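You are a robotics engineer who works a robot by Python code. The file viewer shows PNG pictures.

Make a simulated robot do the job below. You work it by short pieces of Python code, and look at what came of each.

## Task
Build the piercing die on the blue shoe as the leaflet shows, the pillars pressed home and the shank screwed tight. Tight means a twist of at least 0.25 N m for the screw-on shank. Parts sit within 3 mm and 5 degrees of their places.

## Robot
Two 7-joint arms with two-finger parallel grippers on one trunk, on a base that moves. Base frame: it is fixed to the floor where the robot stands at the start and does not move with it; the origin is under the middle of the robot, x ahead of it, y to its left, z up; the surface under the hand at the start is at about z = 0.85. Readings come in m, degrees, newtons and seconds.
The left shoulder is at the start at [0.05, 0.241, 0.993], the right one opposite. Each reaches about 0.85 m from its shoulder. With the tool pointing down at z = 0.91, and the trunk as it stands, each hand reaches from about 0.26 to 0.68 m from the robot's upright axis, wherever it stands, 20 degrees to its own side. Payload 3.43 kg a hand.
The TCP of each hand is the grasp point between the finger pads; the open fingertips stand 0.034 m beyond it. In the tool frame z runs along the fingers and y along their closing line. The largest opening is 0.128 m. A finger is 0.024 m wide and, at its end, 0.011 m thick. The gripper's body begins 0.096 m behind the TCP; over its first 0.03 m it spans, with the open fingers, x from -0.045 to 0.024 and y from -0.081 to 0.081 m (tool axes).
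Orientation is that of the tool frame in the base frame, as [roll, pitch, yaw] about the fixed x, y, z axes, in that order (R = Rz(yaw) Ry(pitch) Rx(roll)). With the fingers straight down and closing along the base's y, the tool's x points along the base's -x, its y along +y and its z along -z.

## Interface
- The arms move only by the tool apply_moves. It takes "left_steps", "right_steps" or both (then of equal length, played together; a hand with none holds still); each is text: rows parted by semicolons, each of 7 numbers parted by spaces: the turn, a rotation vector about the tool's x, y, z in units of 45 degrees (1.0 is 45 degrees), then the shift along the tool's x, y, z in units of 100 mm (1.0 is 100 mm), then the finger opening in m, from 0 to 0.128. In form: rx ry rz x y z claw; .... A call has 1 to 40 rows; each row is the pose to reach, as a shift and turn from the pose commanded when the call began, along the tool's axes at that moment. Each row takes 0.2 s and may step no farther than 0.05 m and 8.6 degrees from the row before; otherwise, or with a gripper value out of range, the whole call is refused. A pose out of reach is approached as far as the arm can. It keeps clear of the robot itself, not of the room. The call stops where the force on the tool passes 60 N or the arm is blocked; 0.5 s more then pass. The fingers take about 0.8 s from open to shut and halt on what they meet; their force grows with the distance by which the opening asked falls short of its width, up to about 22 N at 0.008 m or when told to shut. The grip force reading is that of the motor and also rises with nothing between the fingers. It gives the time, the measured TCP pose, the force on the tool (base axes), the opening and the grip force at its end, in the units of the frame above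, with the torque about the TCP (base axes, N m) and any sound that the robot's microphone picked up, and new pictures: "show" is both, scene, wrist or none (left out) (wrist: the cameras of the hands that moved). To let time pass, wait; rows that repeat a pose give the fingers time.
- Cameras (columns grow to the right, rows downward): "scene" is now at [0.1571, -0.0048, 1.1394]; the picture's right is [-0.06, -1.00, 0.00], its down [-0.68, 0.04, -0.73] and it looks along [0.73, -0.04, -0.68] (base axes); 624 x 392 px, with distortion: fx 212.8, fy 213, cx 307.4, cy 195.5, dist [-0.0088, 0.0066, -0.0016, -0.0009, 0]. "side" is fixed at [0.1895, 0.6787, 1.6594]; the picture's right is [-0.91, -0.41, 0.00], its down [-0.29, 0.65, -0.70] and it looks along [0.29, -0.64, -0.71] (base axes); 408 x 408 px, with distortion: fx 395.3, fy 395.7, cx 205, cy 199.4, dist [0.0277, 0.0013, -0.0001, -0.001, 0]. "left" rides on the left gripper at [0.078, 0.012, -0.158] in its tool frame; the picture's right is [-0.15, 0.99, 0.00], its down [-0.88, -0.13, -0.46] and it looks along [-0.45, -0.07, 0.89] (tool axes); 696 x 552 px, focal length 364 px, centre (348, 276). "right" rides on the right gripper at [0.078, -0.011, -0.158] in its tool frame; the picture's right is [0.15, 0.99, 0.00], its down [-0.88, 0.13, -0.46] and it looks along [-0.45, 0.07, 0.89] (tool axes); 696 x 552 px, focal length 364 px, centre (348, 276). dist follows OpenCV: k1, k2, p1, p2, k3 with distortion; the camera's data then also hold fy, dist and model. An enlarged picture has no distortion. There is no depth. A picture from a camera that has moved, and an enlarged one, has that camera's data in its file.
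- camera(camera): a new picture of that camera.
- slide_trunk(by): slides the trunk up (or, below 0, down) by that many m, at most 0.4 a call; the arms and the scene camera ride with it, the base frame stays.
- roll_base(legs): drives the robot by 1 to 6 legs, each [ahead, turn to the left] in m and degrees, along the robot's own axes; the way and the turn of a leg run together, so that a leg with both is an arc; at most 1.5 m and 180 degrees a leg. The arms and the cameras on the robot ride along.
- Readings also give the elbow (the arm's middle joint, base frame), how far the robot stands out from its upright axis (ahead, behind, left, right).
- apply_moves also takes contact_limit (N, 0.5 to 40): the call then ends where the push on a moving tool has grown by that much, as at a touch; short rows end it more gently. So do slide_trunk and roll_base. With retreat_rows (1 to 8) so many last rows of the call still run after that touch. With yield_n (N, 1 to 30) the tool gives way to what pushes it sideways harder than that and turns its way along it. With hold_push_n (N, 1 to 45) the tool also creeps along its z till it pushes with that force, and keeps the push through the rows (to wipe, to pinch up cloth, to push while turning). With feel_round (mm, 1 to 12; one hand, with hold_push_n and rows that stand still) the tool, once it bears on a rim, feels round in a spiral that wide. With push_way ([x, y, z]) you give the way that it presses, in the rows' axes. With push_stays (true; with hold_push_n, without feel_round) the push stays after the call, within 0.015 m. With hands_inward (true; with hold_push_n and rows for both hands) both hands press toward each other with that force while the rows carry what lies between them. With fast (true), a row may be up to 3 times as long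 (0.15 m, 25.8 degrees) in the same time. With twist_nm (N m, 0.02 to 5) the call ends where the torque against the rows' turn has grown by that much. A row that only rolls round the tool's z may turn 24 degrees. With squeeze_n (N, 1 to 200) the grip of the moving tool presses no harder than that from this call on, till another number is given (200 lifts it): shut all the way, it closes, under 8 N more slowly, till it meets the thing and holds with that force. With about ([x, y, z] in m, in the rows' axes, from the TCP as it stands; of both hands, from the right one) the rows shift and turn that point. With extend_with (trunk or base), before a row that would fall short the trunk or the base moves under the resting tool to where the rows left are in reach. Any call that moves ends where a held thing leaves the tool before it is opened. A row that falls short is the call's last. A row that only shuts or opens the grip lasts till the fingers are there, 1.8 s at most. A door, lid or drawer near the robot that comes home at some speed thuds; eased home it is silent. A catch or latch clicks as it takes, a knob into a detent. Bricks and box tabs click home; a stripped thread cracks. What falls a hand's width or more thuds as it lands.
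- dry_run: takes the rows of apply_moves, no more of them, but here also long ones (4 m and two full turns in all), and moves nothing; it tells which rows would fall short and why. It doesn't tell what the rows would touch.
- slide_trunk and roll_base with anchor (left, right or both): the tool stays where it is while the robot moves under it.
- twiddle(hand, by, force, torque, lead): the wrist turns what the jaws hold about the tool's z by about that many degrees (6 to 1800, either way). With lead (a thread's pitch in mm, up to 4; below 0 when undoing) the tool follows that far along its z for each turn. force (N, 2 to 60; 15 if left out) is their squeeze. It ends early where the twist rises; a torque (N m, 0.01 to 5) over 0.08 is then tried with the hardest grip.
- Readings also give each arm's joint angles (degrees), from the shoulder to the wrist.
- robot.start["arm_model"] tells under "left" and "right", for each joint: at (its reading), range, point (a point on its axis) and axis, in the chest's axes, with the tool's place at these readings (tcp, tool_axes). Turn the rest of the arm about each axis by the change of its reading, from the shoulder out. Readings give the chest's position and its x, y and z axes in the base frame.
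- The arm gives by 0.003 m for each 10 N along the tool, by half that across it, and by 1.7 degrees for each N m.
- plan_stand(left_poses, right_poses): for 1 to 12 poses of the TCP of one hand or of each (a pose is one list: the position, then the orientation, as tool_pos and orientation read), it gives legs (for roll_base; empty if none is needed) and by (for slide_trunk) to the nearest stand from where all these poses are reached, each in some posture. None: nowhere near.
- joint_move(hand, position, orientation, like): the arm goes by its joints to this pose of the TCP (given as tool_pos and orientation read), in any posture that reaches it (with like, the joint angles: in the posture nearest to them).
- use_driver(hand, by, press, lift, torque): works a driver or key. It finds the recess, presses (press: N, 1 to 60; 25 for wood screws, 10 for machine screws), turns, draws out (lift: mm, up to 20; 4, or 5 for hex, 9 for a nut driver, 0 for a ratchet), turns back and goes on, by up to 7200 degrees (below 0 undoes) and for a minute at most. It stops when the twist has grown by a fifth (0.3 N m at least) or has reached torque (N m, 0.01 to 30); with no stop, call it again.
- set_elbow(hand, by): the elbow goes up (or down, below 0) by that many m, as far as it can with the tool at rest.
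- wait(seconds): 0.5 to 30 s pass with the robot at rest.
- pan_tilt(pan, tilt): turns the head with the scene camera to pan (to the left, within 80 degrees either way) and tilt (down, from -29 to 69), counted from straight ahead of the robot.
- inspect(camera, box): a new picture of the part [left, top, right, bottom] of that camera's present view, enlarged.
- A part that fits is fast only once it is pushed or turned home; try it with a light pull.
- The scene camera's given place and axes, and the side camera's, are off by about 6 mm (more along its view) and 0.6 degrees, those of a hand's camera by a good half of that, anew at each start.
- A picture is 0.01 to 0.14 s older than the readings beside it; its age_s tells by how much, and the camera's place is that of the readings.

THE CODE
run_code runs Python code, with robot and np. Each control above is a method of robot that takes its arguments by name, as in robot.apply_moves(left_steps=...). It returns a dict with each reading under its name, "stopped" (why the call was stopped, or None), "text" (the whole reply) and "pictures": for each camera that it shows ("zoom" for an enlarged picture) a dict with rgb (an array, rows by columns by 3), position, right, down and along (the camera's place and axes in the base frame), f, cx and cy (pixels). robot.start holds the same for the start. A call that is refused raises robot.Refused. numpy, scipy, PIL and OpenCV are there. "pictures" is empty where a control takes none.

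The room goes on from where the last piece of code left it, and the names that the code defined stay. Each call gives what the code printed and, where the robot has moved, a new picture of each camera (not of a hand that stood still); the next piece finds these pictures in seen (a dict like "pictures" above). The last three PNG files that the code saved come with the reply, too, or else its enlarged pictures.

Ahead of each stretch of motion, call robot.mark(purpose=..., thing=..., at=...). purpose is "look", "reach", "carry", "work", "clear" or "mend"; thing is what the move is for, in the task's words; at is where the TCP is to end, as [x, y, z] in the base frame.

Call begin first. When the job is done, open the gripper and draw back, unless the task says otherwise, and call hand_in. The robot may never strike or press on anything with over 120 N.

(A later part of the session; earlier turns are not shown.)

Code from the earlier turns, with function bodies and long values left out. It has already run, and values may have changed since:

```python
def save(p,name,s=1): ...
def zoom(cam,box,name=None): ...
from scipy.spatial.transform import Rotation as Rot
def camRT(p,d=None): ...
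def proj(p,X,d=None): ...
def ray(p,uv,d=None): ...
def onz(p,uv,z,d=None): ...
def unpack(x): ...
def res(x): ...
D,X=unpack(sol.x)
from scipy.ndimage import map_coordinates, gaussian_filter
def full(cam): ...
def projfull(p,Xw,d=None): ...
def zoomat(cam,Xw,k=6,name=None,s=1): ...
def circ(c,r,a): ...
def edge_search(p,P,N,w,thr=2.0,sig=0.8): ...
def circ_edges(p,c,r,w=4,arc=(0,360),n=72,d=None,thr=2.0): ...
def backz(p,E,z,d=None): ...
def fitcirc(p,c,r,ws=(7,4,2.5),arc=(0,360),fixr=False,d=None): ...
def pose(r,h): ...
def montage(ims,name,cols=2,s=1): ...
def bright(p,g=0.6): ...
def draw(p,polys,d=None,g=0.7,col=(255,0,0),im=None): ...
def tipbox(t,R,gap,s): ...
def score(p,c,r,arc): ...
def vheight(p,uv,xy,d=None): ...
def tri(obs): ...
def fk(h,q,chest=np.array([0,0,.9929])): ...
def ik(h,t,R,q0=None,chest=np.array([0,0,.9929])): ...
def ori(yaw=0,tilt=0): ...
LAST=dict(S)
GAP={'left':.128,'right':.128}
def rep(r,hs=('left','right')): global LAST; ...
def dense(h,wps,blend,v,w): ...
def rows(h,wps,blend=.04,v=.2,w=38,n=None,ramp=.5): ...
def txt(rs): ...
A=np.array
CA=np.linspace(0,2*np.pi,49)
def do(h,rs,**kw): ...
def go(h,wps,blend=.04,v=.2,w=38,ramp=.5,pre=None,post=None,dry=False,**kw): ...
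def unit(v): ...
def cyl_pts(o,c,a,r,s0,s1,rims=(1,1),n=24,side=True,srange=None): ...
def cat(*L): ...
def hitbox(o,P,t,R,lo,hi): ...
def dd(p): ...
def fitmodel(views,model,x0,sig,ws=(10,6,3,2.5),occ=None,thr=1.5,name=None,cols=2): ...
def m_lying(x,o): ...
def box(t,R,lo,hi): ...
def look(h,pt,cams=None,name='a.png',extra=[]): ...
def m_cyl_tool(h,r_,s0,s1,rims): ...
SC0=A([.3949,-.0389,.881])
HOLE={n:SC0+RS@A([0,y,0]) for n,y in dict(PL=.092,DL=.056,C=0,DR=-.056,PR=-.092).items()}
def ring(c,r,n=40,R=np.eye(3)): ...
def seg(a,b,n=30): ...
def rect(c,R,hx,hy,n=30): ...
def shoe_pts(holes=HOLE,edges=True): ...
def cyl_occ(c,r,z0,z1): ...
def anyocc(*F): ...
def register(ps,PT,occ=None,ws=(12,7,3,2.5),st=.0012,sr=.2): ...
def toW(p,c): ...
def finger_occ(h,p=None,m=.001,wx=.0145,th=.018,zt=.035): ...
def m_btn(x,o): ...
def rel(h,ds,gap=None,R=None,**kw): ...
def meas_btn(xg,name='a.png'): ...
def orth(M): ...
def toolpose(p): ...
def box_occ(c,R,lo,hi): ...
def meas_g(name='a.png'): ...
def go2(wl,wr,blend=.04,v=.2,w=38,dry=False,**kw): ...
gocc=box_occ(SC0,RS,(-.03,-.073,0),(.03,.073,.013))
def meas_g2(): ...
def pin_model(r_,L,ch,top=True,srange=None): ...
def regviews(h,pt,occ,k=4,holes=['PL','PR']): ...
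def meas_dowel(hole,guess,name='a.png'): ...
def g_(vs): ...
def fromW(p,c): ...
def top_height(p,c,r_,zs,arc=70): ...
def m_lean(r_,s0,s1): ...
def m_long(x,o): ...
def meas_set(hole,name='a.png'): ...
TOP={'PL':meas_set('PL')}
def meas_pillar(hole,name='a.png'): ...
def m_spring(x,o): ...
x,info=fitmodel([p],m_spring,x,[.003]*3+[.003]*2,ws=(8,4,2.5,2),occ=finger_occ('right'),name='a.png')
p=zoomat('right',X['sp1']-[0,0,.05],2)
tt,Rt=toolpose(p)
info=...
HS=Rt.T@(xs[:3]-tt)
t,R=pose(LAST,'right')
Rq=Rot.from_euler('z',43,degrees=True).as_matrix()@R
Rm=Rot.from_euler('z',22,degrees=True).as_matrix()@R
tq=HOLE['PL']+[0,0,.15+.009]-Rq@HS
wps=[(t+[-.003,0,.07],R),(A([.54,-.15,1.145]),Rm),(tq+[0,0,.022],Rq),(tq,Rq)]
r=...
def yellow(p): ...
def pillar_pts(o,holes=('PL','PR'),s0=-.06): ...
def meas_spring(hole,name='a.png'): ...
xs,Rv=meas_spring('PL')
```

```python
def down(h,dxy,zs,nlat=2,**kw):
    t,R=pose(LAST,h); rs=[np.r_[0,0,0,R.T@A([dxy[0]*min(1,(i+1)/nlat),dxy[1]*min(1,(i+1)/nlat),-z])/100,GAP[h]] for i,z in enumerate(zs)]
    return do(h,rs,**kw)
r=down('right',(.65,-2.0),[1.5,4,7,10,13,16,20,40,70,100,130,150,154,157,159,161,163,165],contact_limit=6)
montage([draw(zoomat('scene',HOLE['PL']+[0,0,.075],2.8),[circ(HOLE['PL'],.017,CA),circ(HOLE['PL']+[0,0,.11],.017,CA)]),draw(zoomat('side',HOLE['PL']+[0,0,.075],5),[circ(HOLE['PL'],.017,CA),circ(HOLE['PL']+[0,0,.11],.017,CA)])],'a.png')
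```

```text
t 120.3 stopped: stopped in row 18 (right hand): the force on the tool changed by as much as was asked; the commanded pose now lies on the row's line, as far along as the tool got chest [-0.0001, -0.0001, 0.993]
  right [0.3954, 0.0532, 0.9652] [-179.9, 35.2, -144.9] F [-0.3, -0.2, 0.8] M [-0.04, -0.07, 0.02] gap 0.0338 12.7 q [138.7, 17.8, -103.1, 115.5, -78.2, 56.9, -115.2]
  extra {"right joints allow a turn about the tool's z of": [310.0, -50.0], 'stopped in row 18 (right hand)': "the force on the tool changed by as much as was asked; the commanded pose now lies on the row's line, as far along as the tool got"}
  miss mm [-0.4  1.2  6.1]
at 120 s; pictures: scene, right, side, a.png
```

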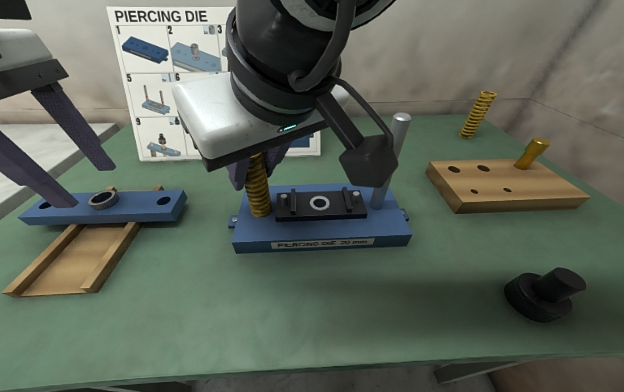

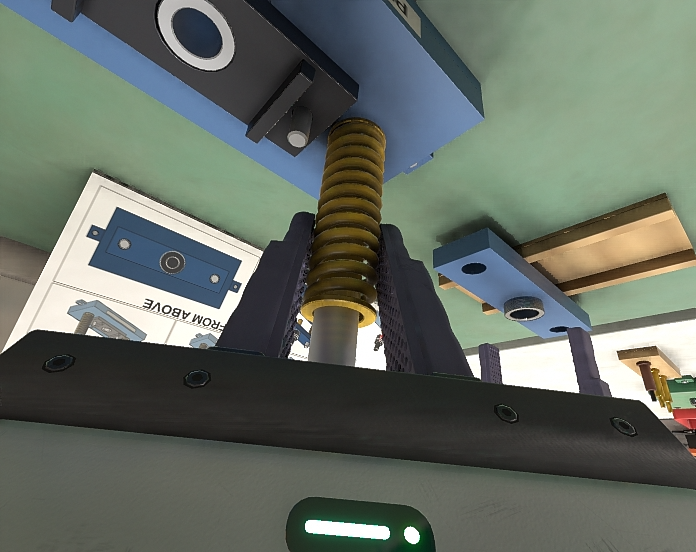

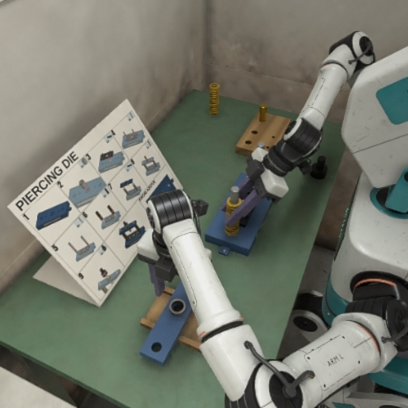

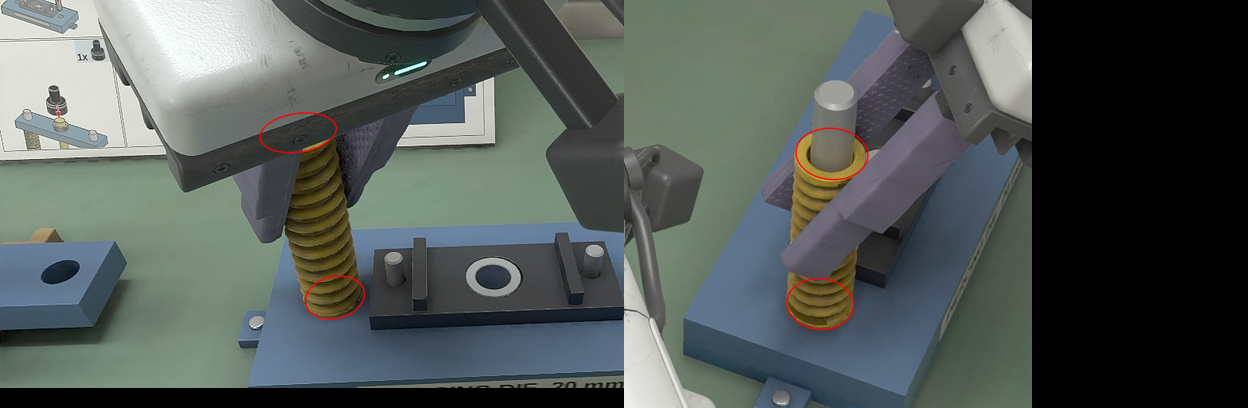

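```python
robot.mark(purpose='clear',thing='first spring',at=[.395,.053,1.09])
r=do('right',[np.r_[np.zeros(6),.054]])
t,R=pose(LAST,'right'); Rs=ori(-20,35); Gs=A([.6694,-.4639,.925])-Rs@A([.003,-.001,.008]); fw=unit(Rs[:,2]*[1,1,0])
wps=[(t+[0,0,.135],R,.058),(A([.49,-.21,1.085]),ori(5,35),.06),(Gs-.085*fw+[0,0,.012],Rs,.06),(Gs-.045*fw,Rs,.06)]
r=go('right',wps,blend=[.028,.08,.03],dry=True)
if 'every row' in r['text']:
    robot.mark(purpose='reach',thing='second spring',at=Gs.tolist())
    r=go('right',wps,blend=[.028,.08,.03])
    p=zoomat('right',X['sp2']-[0,0,.05],2.2); tt,Rt=toolpose(p)
    ms=lambda x,o: cyl_pts(o,x[:3],Rot.from_euler('xy',x[3:5]).as_matrix()[:,2],.01695,0,.11,(1,2),side=False,n=36)
    x,info=fitmodel([yellow(p)],ms,np.r_[.6694,-.4639,.8495,0,0],[.003]*3+[.002]*2,ws=(14,8,4,2.5,2),name='b.png'); print(x,info)
```

```text
t 121.1 stopped: None chest [-0.0001, 0.0, 0.9931]
  right [0.3963, 0.0533, 0.9646] [180.0, 35.2, -144.9] F [-0.4, -0.3, -0.4] M [0.0, 0.0, 0.01] gap 0.054 0.1 q [138.7, 18.0, -103.1, 115.7, -78.3, 56.9, -115.2]
  extra {'left_mean force': [0.2, 0.08, 0.05], 'right_mean force': [0.01, 0.21, -0.39], "right joints allow a turn about the tool's z of": [310.0, -50.0]}
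  miss mm [ 0.9  0.1 -0.6]
21 rows: every row is in reach
t 125.8 stopped: None chest [-0.0001, 0.0, 0.9934]
  right [0.6249, -0.4471, 0.9327] [-179.9, 35.3, 160.1] F [0.1, -0.3, -0.2] M [-0.01, -0.02, 0.0] gap 0.0581 0.1 q [127.5, 54.6, -122.6, 80.0, -93.3, 66.5, -135.8]
  extra {"right joints allow a turn about the tool's z of": [310.0, -30.0]}
  miss mm [-0.6 -0.3 -0.6]
[ 0.6709 -0.4637  0.8494  0.0007 -0.0003] n 72 med 0.15 px inl 0.94
at 126 s; pictures: scene, right, side, b.png
```

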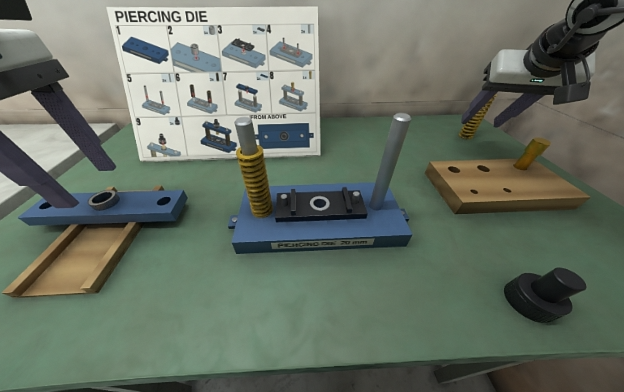

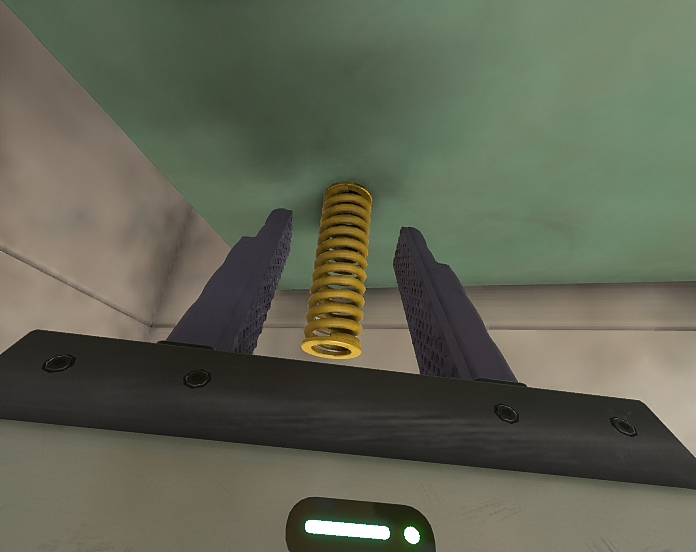

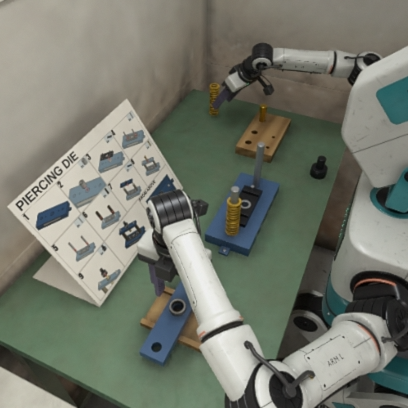

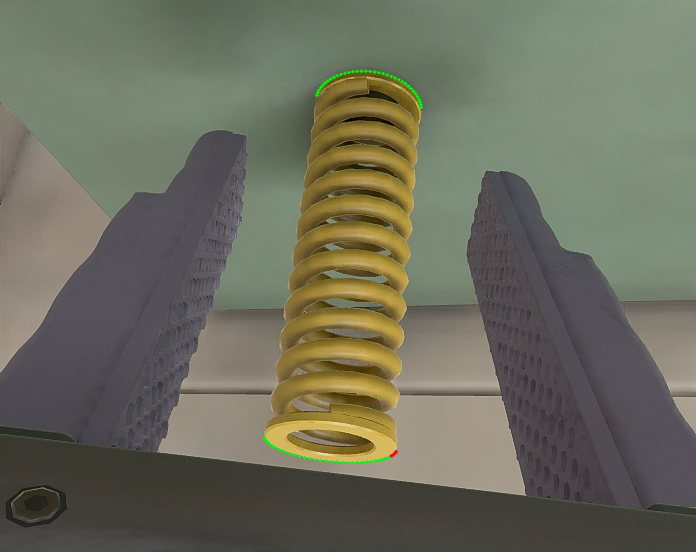

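```python
dv=x[:3]+[0,0,.075]-Rs@A([.003,-.001,.008])-tt; print(dv)
r=rel('right',dv,gap=.048,R=Rs,v=.07,ramp=.3)
r=do('right',[np.r_[np.zeros(6),.025]],squeeze_n=7)
p=zoomat('right',X['sp2']-[0,0,.05],2); tt,Rt=toolpose(p)
xs,info=fitmodel([yellow(p)],ms,x,[.003]*3+[.002]*2,ws=(14,8,4,2.5,2)); HS=Rt.T@(xs[:3]-tt); print(xs,info,HS)
t,R=pose(LAST,'right'); Rq=Rot.from_euler('z',56,degrees=True).as_matrix()@R; Rm=Rot.from_euler('z',32,degrees=True).as_matrix()@R
tq=HOLE['PR']+[0,0,.15+.008]-Rq@HS; print(tq)
wps=[(t+[-.003,0,.07],R),(A([.51,-.27,1.145]),Rm),(tq+[0,0,.022],Rq),(tq,Rq)]
def meas_spring(hole,name='a.png'):
    pt=HOLE[hole]+[0,0,.16]
    Rv=zoomat('right',pt,4); Sv=[zoomat('scene',pt,5),zoomat('scene',SC0,3)]; Dv=[zoomat('side',pt,6),zoomat('side',pt+[0,0,.06],6),zoomat('side',SC0,4.5)]
    tt,Rt=toolpose(Rv); c0=tt+Rt@HS
    occ=anyocc(gocc,finger_occ('right',wx=.018,th=.022,zt=.038),cyl_occ(c0,.019,c0[2],c0[2]+.11),cyl_occ(HOLE['PL'],.019,.882,1.03))
    for V in (Sv,Dv): register(V,cat(pillar_pts(V[0]['position'],[hole]),shoe_pts([])),occ,ws=(10,5,2.5))
    x,info=fitmodel([yellow(Sv[0]),yellow(Dv[1])],ms,np.r_[c0,0,0],[.005]*3+[.004]*2,ws=(22,16,10,5,3,2),occ=finger_occ('right',None,-.001,.012),name=name); print('fixed cams',(x[:3]-TOP[hole][:3])*1000,np.degrees(x[3:]),info)
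    return x
if .03<r['right_finger_gap']<.036:
    r=go('right',wps+[(tq-[0,0,.16],Rq)],v=.17,blend=[.04,.08,.018,.001],dry=True)
    if 'every row' in r['text']:
        robot.mark(purpose='carry',thing='second spring',at=(tq-[0,0,.159]).tolist())
        r=go('right',wps,v=.17,blend=[.04,.08,.018],squeeze_n=14)
        xs=meas_spring('PR')
```

```text
[ 0.0427 -0.0148 -0.0006]
t 127.2 stopped: None chest [-0.0001, 0.0, 0.9934]
  right [0.6674, -0.4619, 0.9321] [179.8, 34.8, 159.9] F [0.4, -0.4, 0.2] M [0.02, 0.0, -0.01] gap 0.0489 0.0 q [121.3, 47.9, -120.0, 64.4, -88.5, 64.4, -144.4]
  extra {"right joints allow a turn about the tool's z of": [320.0, -20.0]}
  miss mm [-0.2  0.  -0. ]
t 128.8 stopped: None chest [-0.0001, 0.0, 0.9934]
  right [0.6673, -0.4621, 0.9322] [179.7, 34.9, 159.9] F [0.5, 0.5, -0.1] M [0.0, -0.04, -0.02] gap 0.0334 6.0 q [121.3, 48.0, -120.0, 64.5, -88.5, 64.3, -144.4]
  extra {'left_mean force': [0.07, -0.24, -0.25], 'right_mean force': [0.23, -0.08, -0.22], "right joints allow a turn about the tool's z of": [320.0, -20.0]}
  miss mm [-0.1 -0.2  0.1]
[ 0.6689 -0.4644  0.8496  0.0029 -0.001 ] n 72 med 0.22 px inl 0.93 [ 0.0459 -0.0013  0.07  ]
[ 0.3922 -0.1315  1.1227]
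24 rows: every row is in reach
t 133.0 stopped: None chest [-0.0, -0.0001, 0.9932]
  right [0.3944, -0.1294, 1.1243] [179.8, 34.7, -144.1] F [0.3, 0.1, -2.7] M [0.02, 0.01, -0.03] gap 0.0335 12.6 q [146.2, 47.0, -92.9, 105.4, -57.9, 84.0, -150.2]
  extra {"right joints allow a turn about the tool's z of": [330.0, -20.0]}
  miss mm [2.2 2.1 1.6]
reg s [ 0.02 -0.73  0.32] [-0.1  -0.02 -0.05] n 159 med 0.12 inl 0.98
reg d [0.76 0.7  0.62] [-0.08 -0.09  0.24] n 194 med 0.22 inl 0.86
fixed cams [0.6455 8.6097 9.8681] [-0.1206 -0.1216] n 75 med 0.30 px inl 0.92
at 133 s; pictures: scene, right, side, a.png
```

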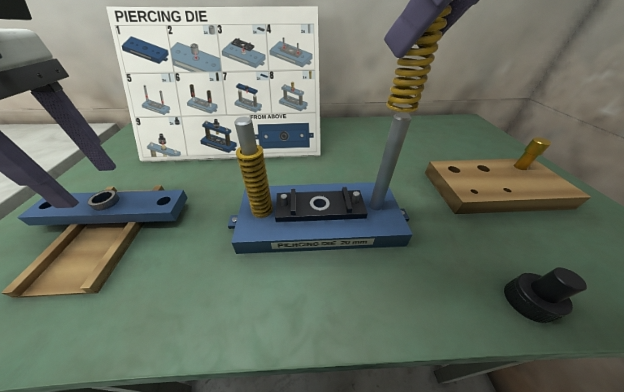

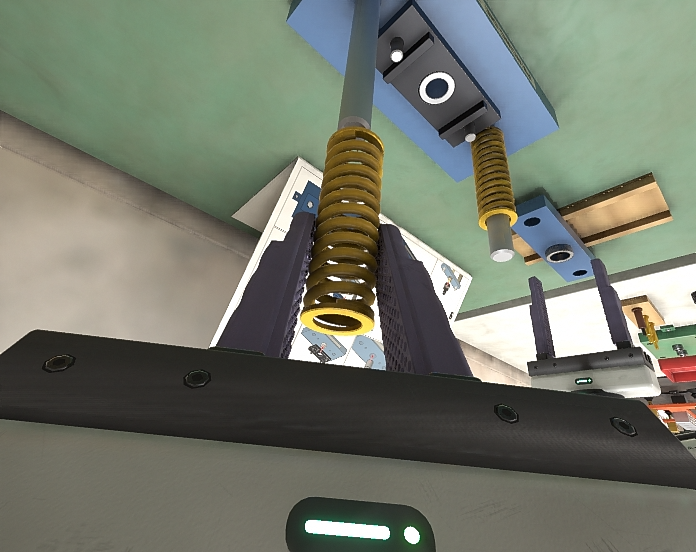

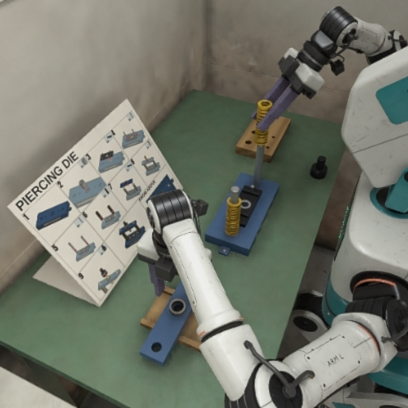

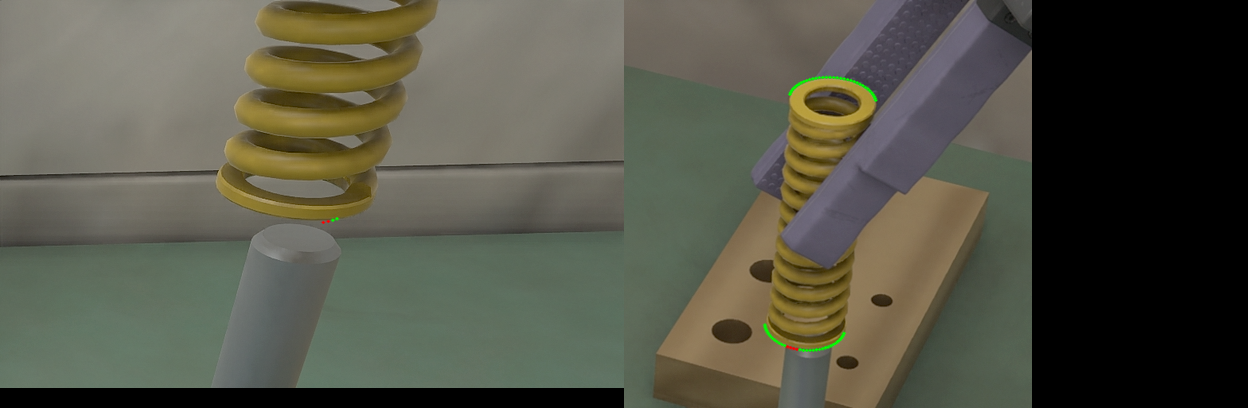

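```python
DSIDE=D['d']+np.r_[A([0,-.22,1.2])/1000,np.radians([-.02,.015,-.02])]
def yellow(p,lo=.15,wd=.2):
    q=dict(p); f=p['rgb'].astype(float); y=np.clip(((f[...,0]-f[...,2])/(f[...,0]+f[...,2]+10)-lo)/wd,0,1)*100
    q['sm']=np.repeat(gaussian_filter(y,.8)[...,None],3,-1); return q
pt=HOLE['PR']+[0,0,.16]
Rv=[zoomat('right',pt,4),zoomat('right',pt+[0,.04,0],1.4)]; Sv=[zoomat('scene',pt,5),zoomat('scene',SC0,3)]; Dv=zoomat('side',pt+[0,0,.05],6); Dv['d']=DSIDE
tt,Rt=toolpose(Rv[0]); c0=tt+Rt@HS
occ=anyocc(gocc,cyl_occ(c0,.019,c0[2],c0[2]+.11),cyl_occ(HOLE['PL'],.019,.882,.99))
register(Sv,cat(pillar_pts(Sv[0]['position'],['PR']),shoe_pts([])),occ,ws=(10,5,2.5))
register(Rv,cat(pillar_pts(Rv[0]['position'],['PR','PL'],-.035),shoe_pts([])),occ,ws=(30,20,10,5,2.5))
x,info=fitmodel([yellow(Sv[0]),yellow(Dv,.45,.15)],ms,np.r_[c0,0,0],[.005]*3+[.004]*2,ws=(22,16,10,5,3,2)); print('fixed cams',(x[:3]-TOP['PR'][:3])*1000,np.degrees(x[3:]),info)
x2,info=fitmodel([yellow(Sv[0]),yellow(Rv[0])],ms,np.r_[c0,0,0],[.005]*3+[.004]*2,ws=(22,16,10,5,3,2)); print('scene+wrist',(x2[:3]-TOP['PR'][:3])*1000,np.degrees(x2[3:]),info)
x,info=fitmodel([yellow(Sv[0]),yellow(Dv,.45,.15),yellow(Rv[0])],ms,x,[.005]*3+[.004]*2,ws=(10,5,3,2),name='a.png'); print('all',(x[:3]-TOP['PR'][:3])*1000,np.degrees(x[3:]),info)
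```

```text
reg s [ 0.02 -0.74  0.31] [-0.1  -0.02 -0.05] n 159 med 0.13 inl 0.97
reg r [3.07 0.23 1.72] [-0.26 -0.01  0.07] n 260 med 0.20 inl 0.82
fixed cams [ 1.5812  3.6829 10.3136] [-0.1017 -0.1979] n 74 med 0.43 px inl 0.91
scene+wrist [ 0.6653  3.2499 10.2071] [0.046  0.0372] n 58 med 0.54 px inl 0.79
all [ 0.7022  3.2002 10.2337] [-0.0742 -0.1765] n 96 med 0.67 px inl 0.64
at 133 s; pictures: a.png
```

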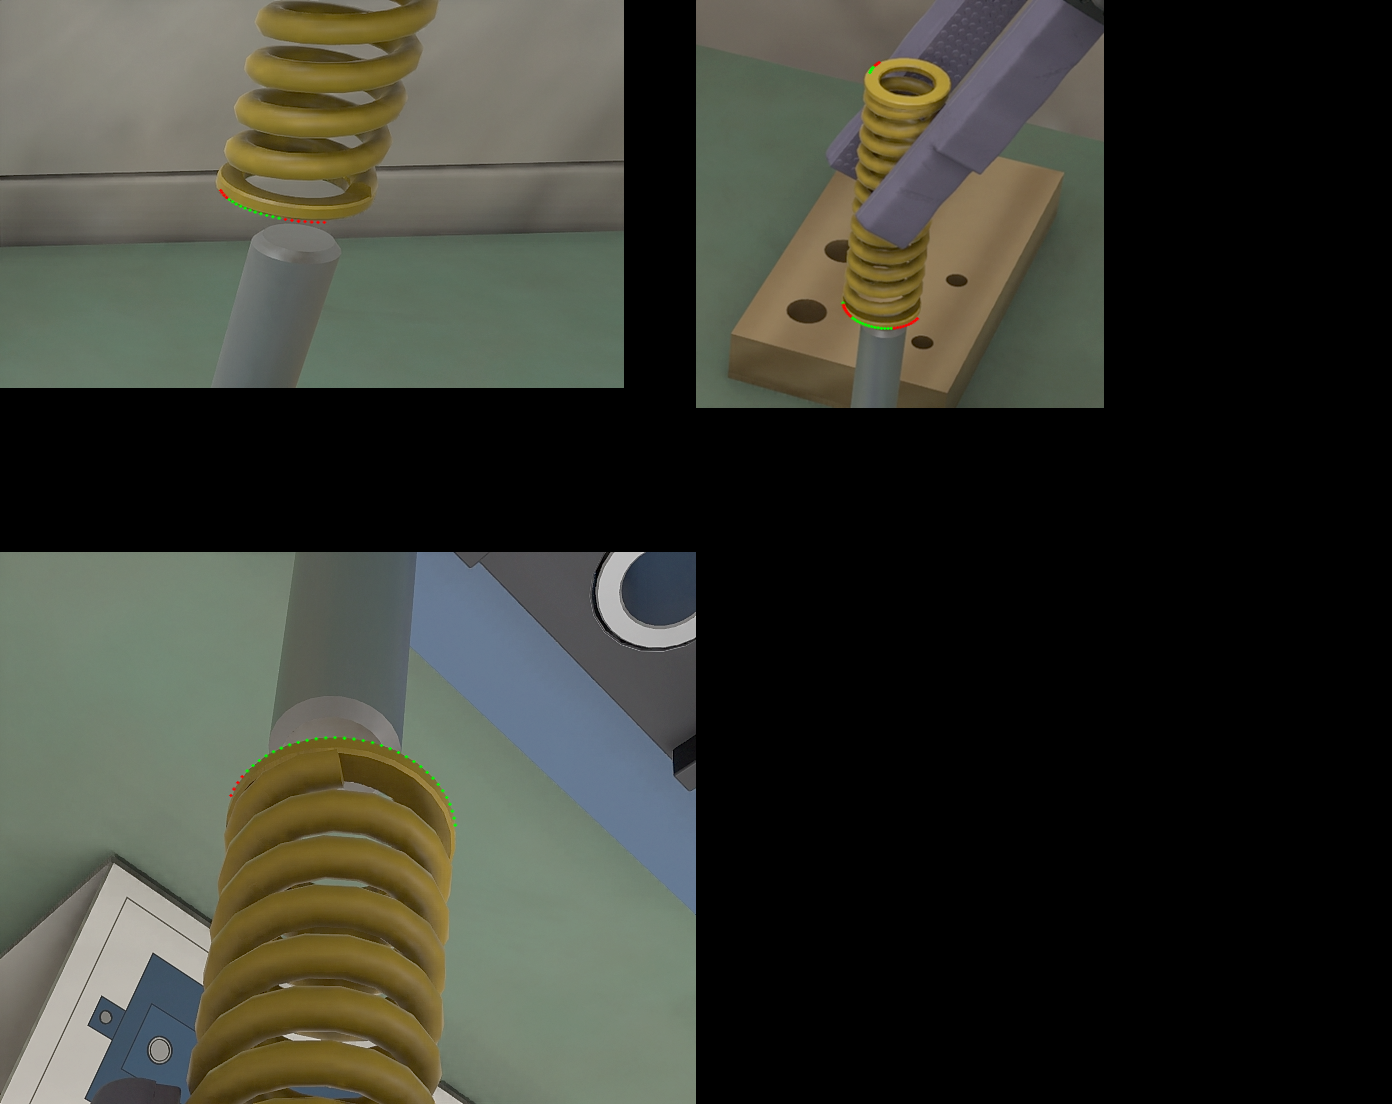

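```python
r=down('right',(-.9,-3.3),[1,3,6,9,12,15,19,40,70,100,130,149,153,156,158,160,162,164],contact_limit=6)
montage([draw(zoomat('scene',HOLE['PR']+[0,0,.075],2.8),[circ(HOLE['PR'],.017,CA),circ(HOLE['PR']+[0,0,.11],.017,CA)]),draw(zoomat('side',HOLE['PR']+[0,0,.075],5),[circ(HOLE['PR'],.017,CA),circ(HOLE['PR']+[0,0,.11],.017,CA)])],'a.png')
```

```text
t 141.0 stopped: None chest [-0.0004, 0.0, 0.9927]
  right [0.3929, -0.1322, 0.963] [179.9, 35.0, -144.2] F [-1.0, -2.3, 3.5] M [-0.14, -0.09, -0.06] gap 0.0335 13.0 q [135.4, 57.8, -101.7, 131.5, -76.2, 67.1, -139.6]
  extra {"right joints allow a turn about the tool's z of": [320.0, -30.0]}
  miss mm [-0.6  0.5  2.7]
at 141 s; pictures: scene, right, side, a.png
```

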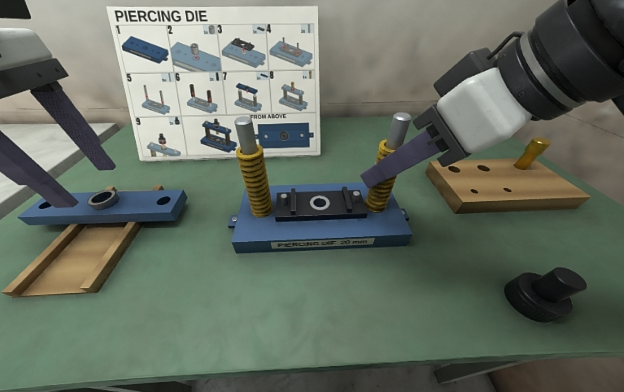

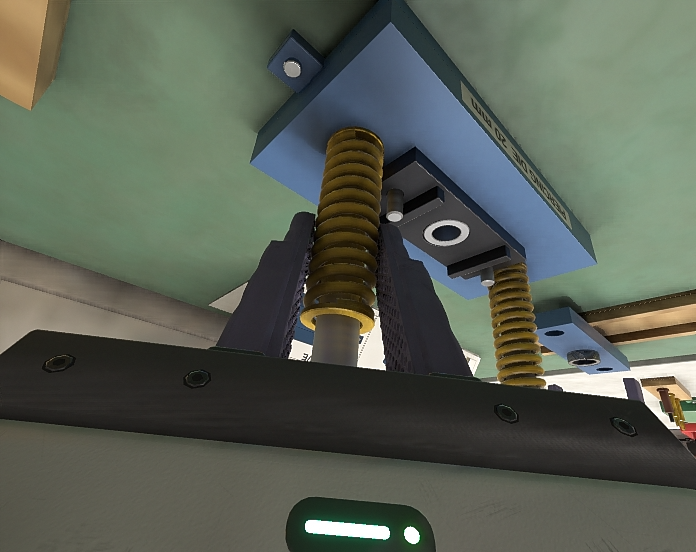

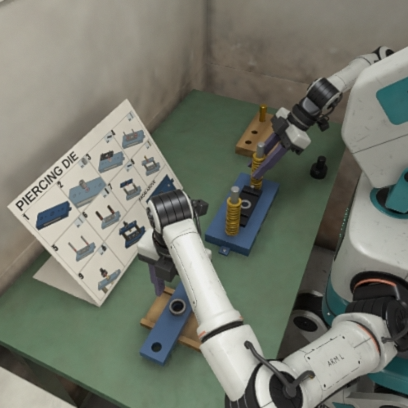

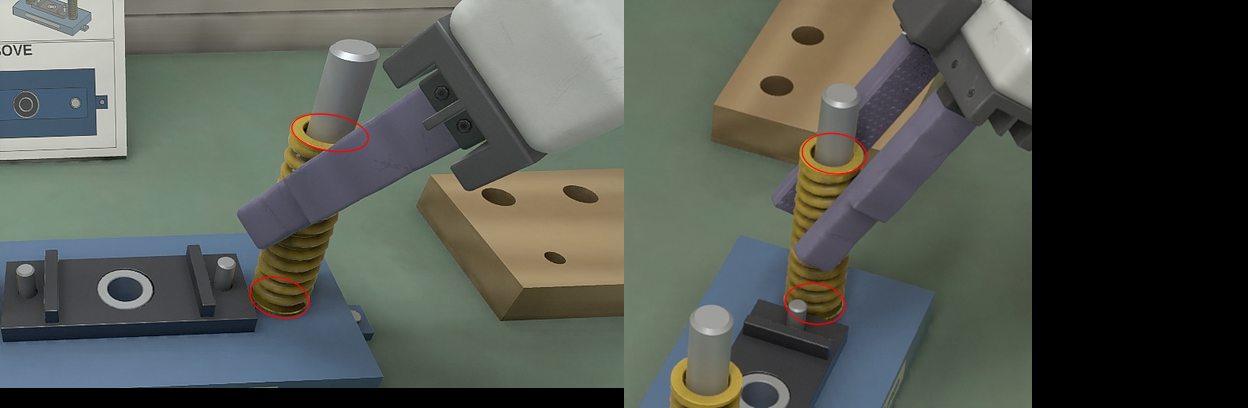

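```python
def tplate(x,o=None):
    Rr=Rot.from_euler('xyz',x[3:6]).as_matrix(); c=A(x[:3])
    return cat(ring(c+Rr@[0,.092,0],.01045,40,Rr),ring(c-Rr@[0,.092,0],.01045,40,Rr),rect(c,Rr,.0268,.1138,50))
pl=zoomat('left',X['boss']+[0,-.025,0],1.45); tl,Rl=toolpose(pl)
xt,info=fitmodel([pl],tplate,[.422,.308,.887,0,0,-.006],[.004]*3+[.003,.003,.01],ws=(12,8,5,3,2),occ=finger_occ('left'),name='a.png'); print(xt[:3],np.degrees(xt[3:]),info,tl,Rot.from_matrix(Rl).as_euler('xyz',degrees=True))
robot.mark(purpose='clear',thing='second spring',at=[.35,-.165,1.045])
r=do('right',[np.r_[np.zeros(6),.054]])
t,R=pose(LAST,'right'); Ru=ori(-15,0)
wr=[(t-.095*R[:,2],R,.054),(A([.40,-.33,1.03]),ori(5,14),.05),(A([.485,-.448,.995]),Ru,.046),(A([.485,-.448,.982]),Ru,.046)]
t,R=pose(LAST,'left'); dv=A([xt[0]-.0007-tl[0],xt[1]+.0003-tl[1],xt[2]+.0085-tl[2]]); print(dv)
wl=[(t+dv,ori(90+np.degrees(xt[5]),0),.066)]
r=go2(wl,wr,blend=[.02,.06,.012],dry=True)
```

```text
[0.4225 0.3085 0.8876] [-0.036  -0.0075 -0.2919] n 202 med 0.19 px inl 1.00 [0.4194 0.3084 0.9584] [-179.8819   -0.2868  -90.1926]
t 142.2 stopped: None chest [-0.0001, 0.0, 0.9925]
  right [0.393, -0.1323, 0.963] [179.7, 34.8, -144.0] F [-0.3, 0.0, 0.0] M [-0.03, 0.01, 0.0] gap 0.0544 0.0 q [135.3, 57.7, -101.6, 131.4, -76.0, 67.2, -139.7]
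  extra {'left_mean force': [0.09, 0.03, -0.01], 'right_mean force': [0.04, -0.19, -0.26], "right joints allow a turn about the tool's z of": [320.0, -30.0]}
  miss mm [ 0.1 -0.1  0. ]
[ 0.0024  0.0004 -0.0623]
14 every row is in reach
at 142 s; pictures: scene, right, side, a.png
```

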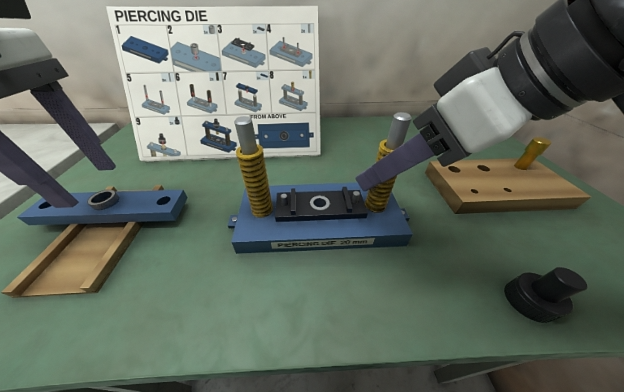

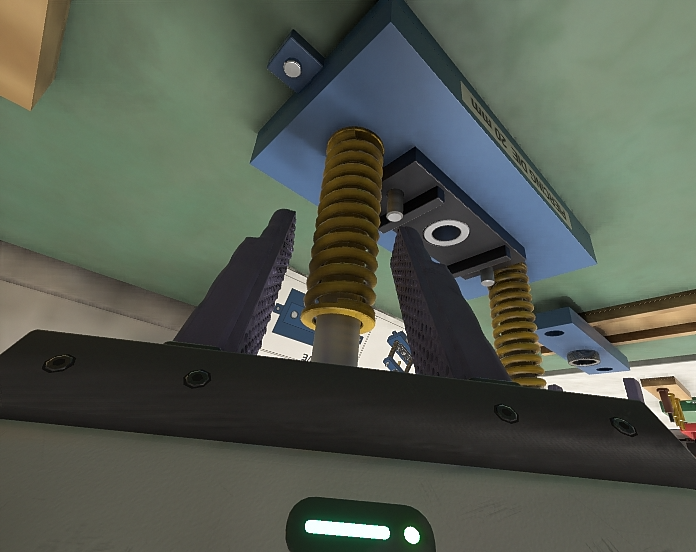

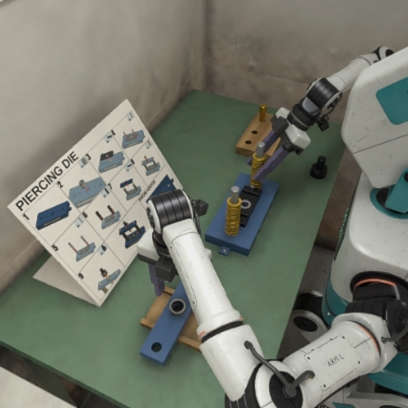

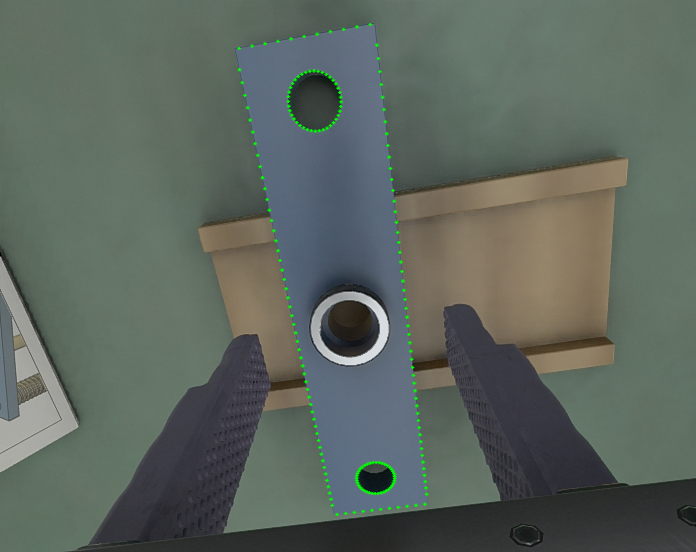

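```python
robot.mark(purpose='reach',thing='top plate',at=wl[0][0].tolist())
r=go2(wl,wr,blend=[.02,.06,.012])
pl=zoomat('left',X['boss']+[0,-.025,0],1.2); tl,Rl=toolpose(pl)
xt,info=fitmodel([pl],tplate,xt,[.004]*3+[.003,.003,.01],ws=(12,8,5,3,2),occ=finger_occ('left'),name='a.png'); off=Rl.T@(xt[:3]-tl); print(off,np.degrees(xt[3:]),info,Rot.from_matrix(Rl).as_euler('xyz',degrees=True))
if abs(off[1]+.0007)<.002 and abs(off[0])<.004:
    r=do('left',[np.r_[np.zeros(6),.044]],squeeze_n=7)
```

```text
t 145.5 stopped: None chest [-0.0001, 0.0001, 0.9926]
  left [0.421, 0.3098, 0.8953] [-179.9, -0.2, -90.3] F [-0.5, -0.2, -0.1] M [-0.03, 0.01, -0.03] gap 0.0668 0.1 q [127.3, 59.9, -111.1, 105.1, -69.5, 96.4, -47.2]
  right [0.4845, -0.4506, 0.9781] [-179.8, -0.3, 164.7] F [-0.3, 0.5, 1.0] M [-0.02, 0.01, -0.01] gap 0.0455 0.0 q [131.2, 54.3, -114.4, 66.9, -72.6, 108.4, -154.3]
  extra {"left joints allow a turn about the tool's z of": [120.0, -220.0], "right joints allow a turn about the tool's z of": [330.0, -20.0]}
[ 0.0006 -0.0007  0.0083] [ 0.0204 -0.0059 -0.3598] n 126 med 0.33 px inl 1.00 [-179.8435   -0.1732  -90.2647]
t 146.8 stopped: None chest [-0.0001, 0.0, 0.9926]
  left [0.4214, 0.3092, 0.8966] [-179.9, -0.2, -90.3] F [0.2, -0.5, 0.2] M [-0.01, 0.02, 0.02] gap 0.0538 6.7 q [127.3, 59.8, -111.1, 105.2, -69.4, 96.4, -47.1]
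  extra {'left_mean force': [0.1, -0.02, 0.07], 'right_mean force': [-0.02, 0.05, 0.02], "left joints allow a turn about the tool's z of": [120.0, -220.0]}
  miss mm [ 0.4 -0.6  1.3]
at 147 s; pictures: scene, right, left, side, a.png
```

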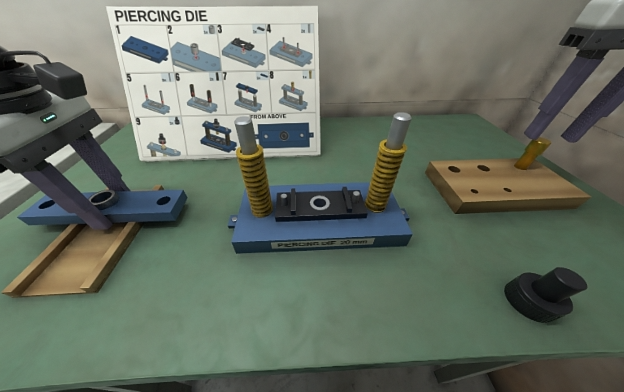

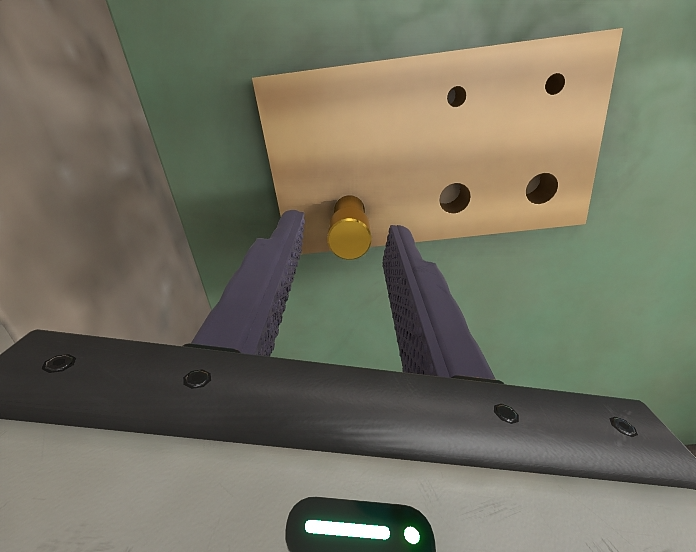

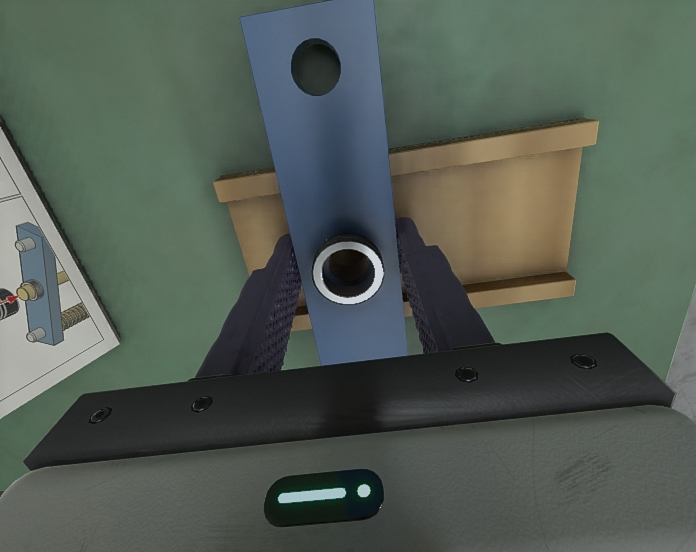

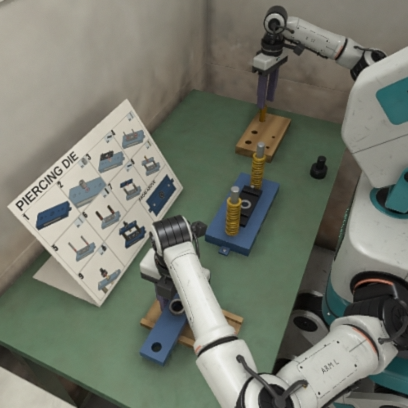

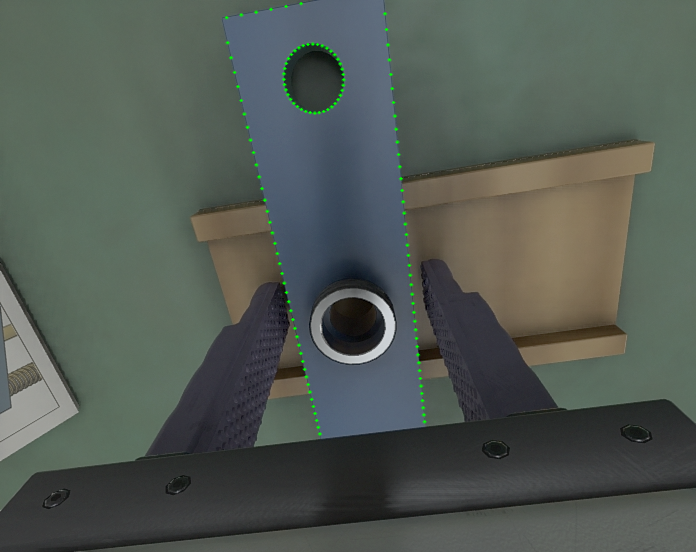

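```python
HT=off.copy()
t,R=pose(LAST,'left'); Rq=Rot.from_euler('z',.17,degrees=True).as_matrix()@R; tq=A([.3972,-.0385,1.070])
wps=[(t+[0,0,.06],R),(A([.405,.25,1.093]),Rq),(tq+[0,0,.023],Rq),(tq,Rq)]
r=go('left',wps,v=.15,blend=[.03,.05,.018],dry=True)
if 'every row' in r['text']:
    robot.mark(purpose='carry',thing='top plate',at=[.3972,-.0385,1.02])
    r=go('left',wps,v=.15,blend=[.03,.05,.018],pre=.044,squeeze_n=200)
    pt=SC0+[0,0,.165]
    montage([bright(z,.7) for z in (zoomat('scene',pt+[0,.08,0],4),zoomat('scene',pt-[0,.08,0],4),zoomat('left',pt-[0,.08,0],3),zoomat('side',pt,4))],'a.png')
```

```text
20 rows: every row is in reach
t 152.1 stopped: None chest [0.0012, 0.0, 0.993]
  left [0.3977, -0.0382, 1.0677] [179.8, 0.1, -90.2] F [-0.6, -0.3, -18.1] M [-0.06, 0.06, -0.02] gap 0.0539 21.7 q [140.3, -1.8, -104.6, 61.6, -38.7, 101.8, -28.0]
  extra {"left joints allow a turn about the tool's z of": [150.0, -220.0]}
  miss mm [ 0.5  0.3 -2.3]
at 152 s; pictures: scene, left, side, a.png
```

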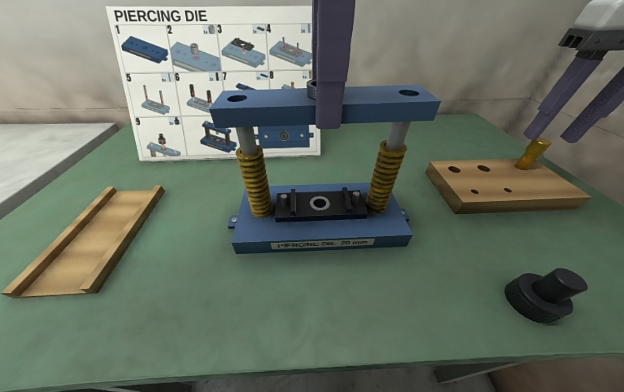

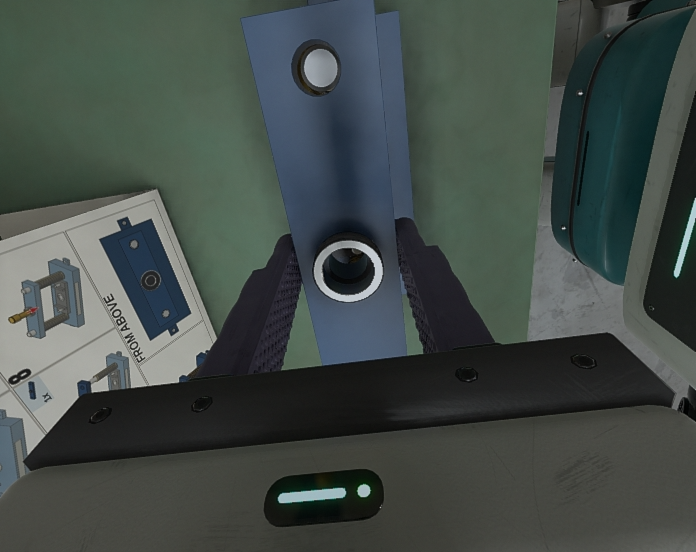

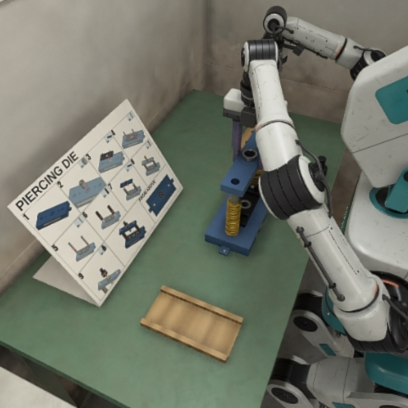

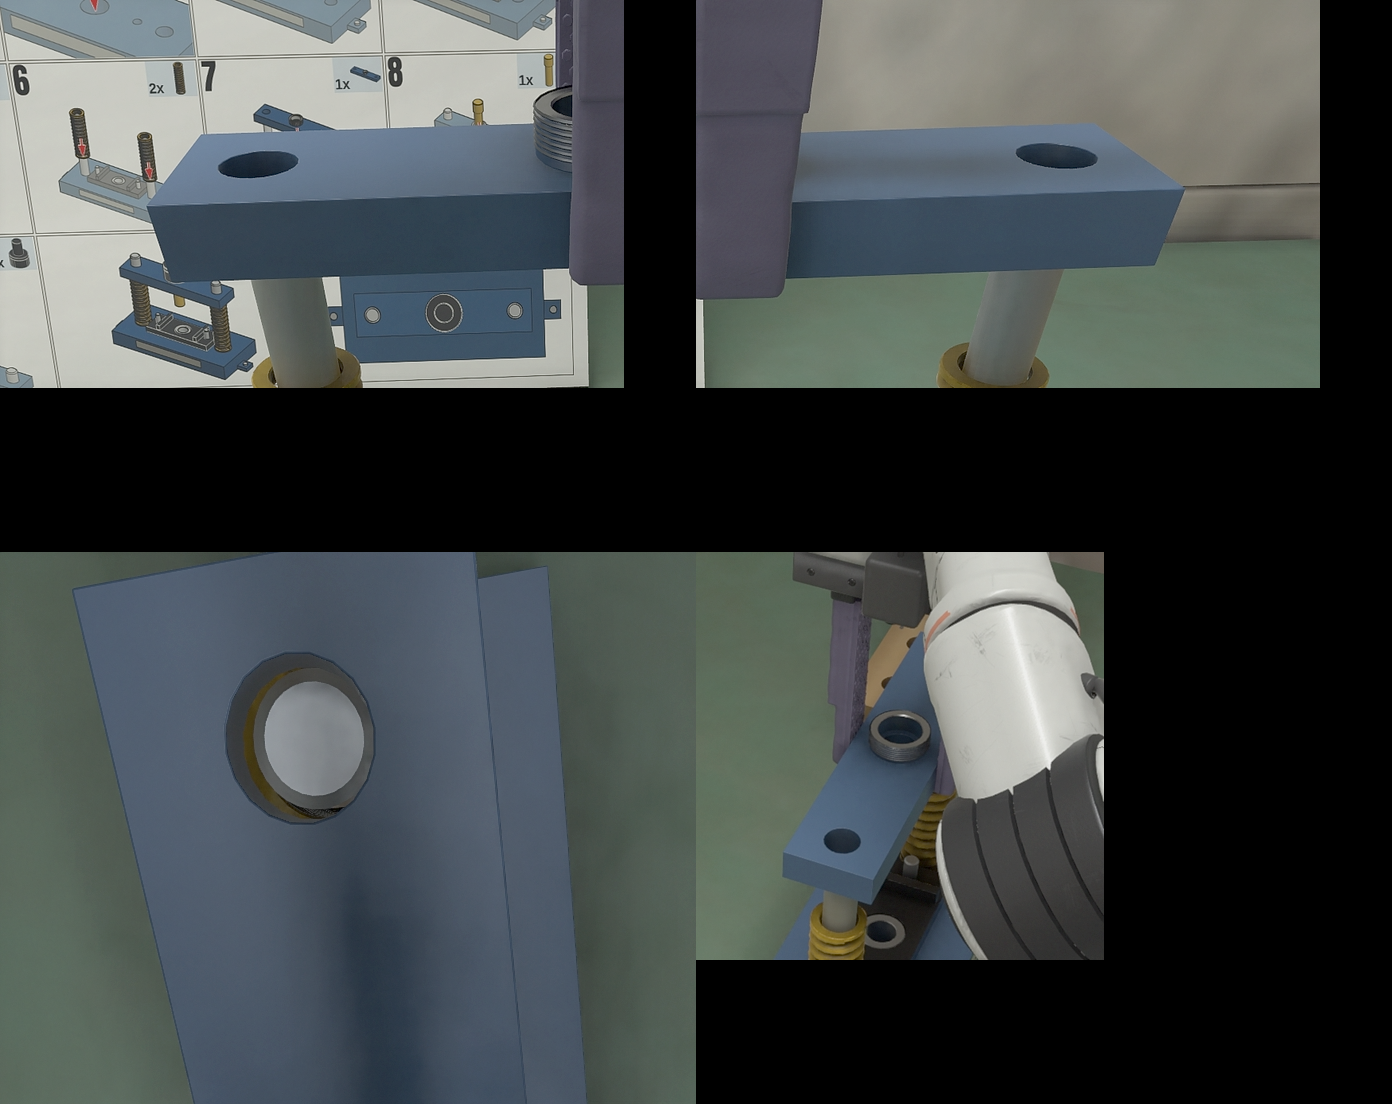

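```python
def tplate2(x,o):
    Rr=Rot.from_euler('xyz',x[3:6]).as_matrix(); c=A(x[:3]); L=[tplate(x)]
    if o[0]<.3: L.append(seg(c+Rr@[-.027,-.114,-.0198],c+Rr@[-.027,.114,-.0198],40))
    return cat(*L)
def meas_t(name='a.png',guess=None):
    pt=SC0+[0,0,.155]
    Sv=[zoomat('scene',pt+[0,.08,0],4.5),zoomat('scene',pt-[0,.08,0],4.5),zoomat('scene',SC0,3)]
    Lv=[zoomat('left',pt+[0,-.09,.02],3.5),zoomat('left',pt-[0,.03,0],1.3)]; Dv=[zoomat('side',pt+[0,.08,0],6)]; Dv[0]['d']=DSIDE
    tt,Rt=toolpose(Lv[0]); c0=tt+Rt@HT-[.002,0,0]
    fo=finger_occ('left',wx=.016,zt=.038); po=box_occ(c0,np.eye(3),(-.03,-.117,-.0225),(.03,.117,.002)); so=anyocc(gocc,cyl_occ(HOLE['PL'],.019,.882,.99),cyl_occ(HOLE['PR'],.019,.882,.99))
    register(Sv,cat(pillar_pts(Sv[0]['position'],s0=-.033),shoe_pts([])),anyocc(fo,po,so),ws=(14,8,4,2.5))
    PT=cat(ring(TOP['PR'][:3],.008,60),shoe_pts([]))
    register(Lv,PT,lambda o,P:(fo(o,P)|po(o,P))&(P[:,2]<.9),ws=(30,20,10,5,2.5),st=.002)
    c1=toW(Lv[0],tt+Rt@HT)
    for lab,V in (('wrist',Lv),('scene',Sv[:2]),('scene+side',Sv[:2]+Dv),('all',Sv[:2]+Lv[:1]+Dv)):
        x,info=fitmodel(V,tplate2,np.r_[c1,0,0,-.002],[.003]*3+[.01]*3,occ=fo,ws=(12,8,4,2.5,2),name=name); Rr=Rot.from_euler('xyz',x[3:6]).as_matrix()
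        print(lab,'L',((x[:3]+Rr@[0,.092,-.02]-TOP['PL'][:3])*1000).round(2),'R',((x[:3]+Rr@[0,-.092,-.02]-TOP['PR'][:3])*1000).round(2),np.degrees(x[3:]).round(2),info)
    return x
xt=meas_t()
```

```text
reg s [ 0.1  -0.26  0.65] [-0.02 -0.03 -0.02] n 180 med 0.10 inl 0.99
reg l [3.55 0.65 1.01] [0.01 0.07 0.12] n 156 med 0.12 inl 1.00
wrist L [1.24 1.71 4.99] R [0.72 1.1  3.67] [ 0.28  0.01 -0.26] n 174 med 0.44 px inl 0.84
scene L [2.62 1.97 8.1 ] R [0.52 1.39 4.24] [ 1.07  0.18 -0.75] n 82 med 0.71 px inl 0.61
scene+side L [-0.39  7.11  7.9 ] R [0.28 6.51 4.36] [0.97 0.07 0.11] n 179 med 0.43 px inl 0.80
all L [-0.5   1.92  8.16] R [0.58 1.34 4.2 ] [1.1  0.19 0.24] n 210 med 0.57 px inl 0.76
at 152 s; pictures: a.png
```

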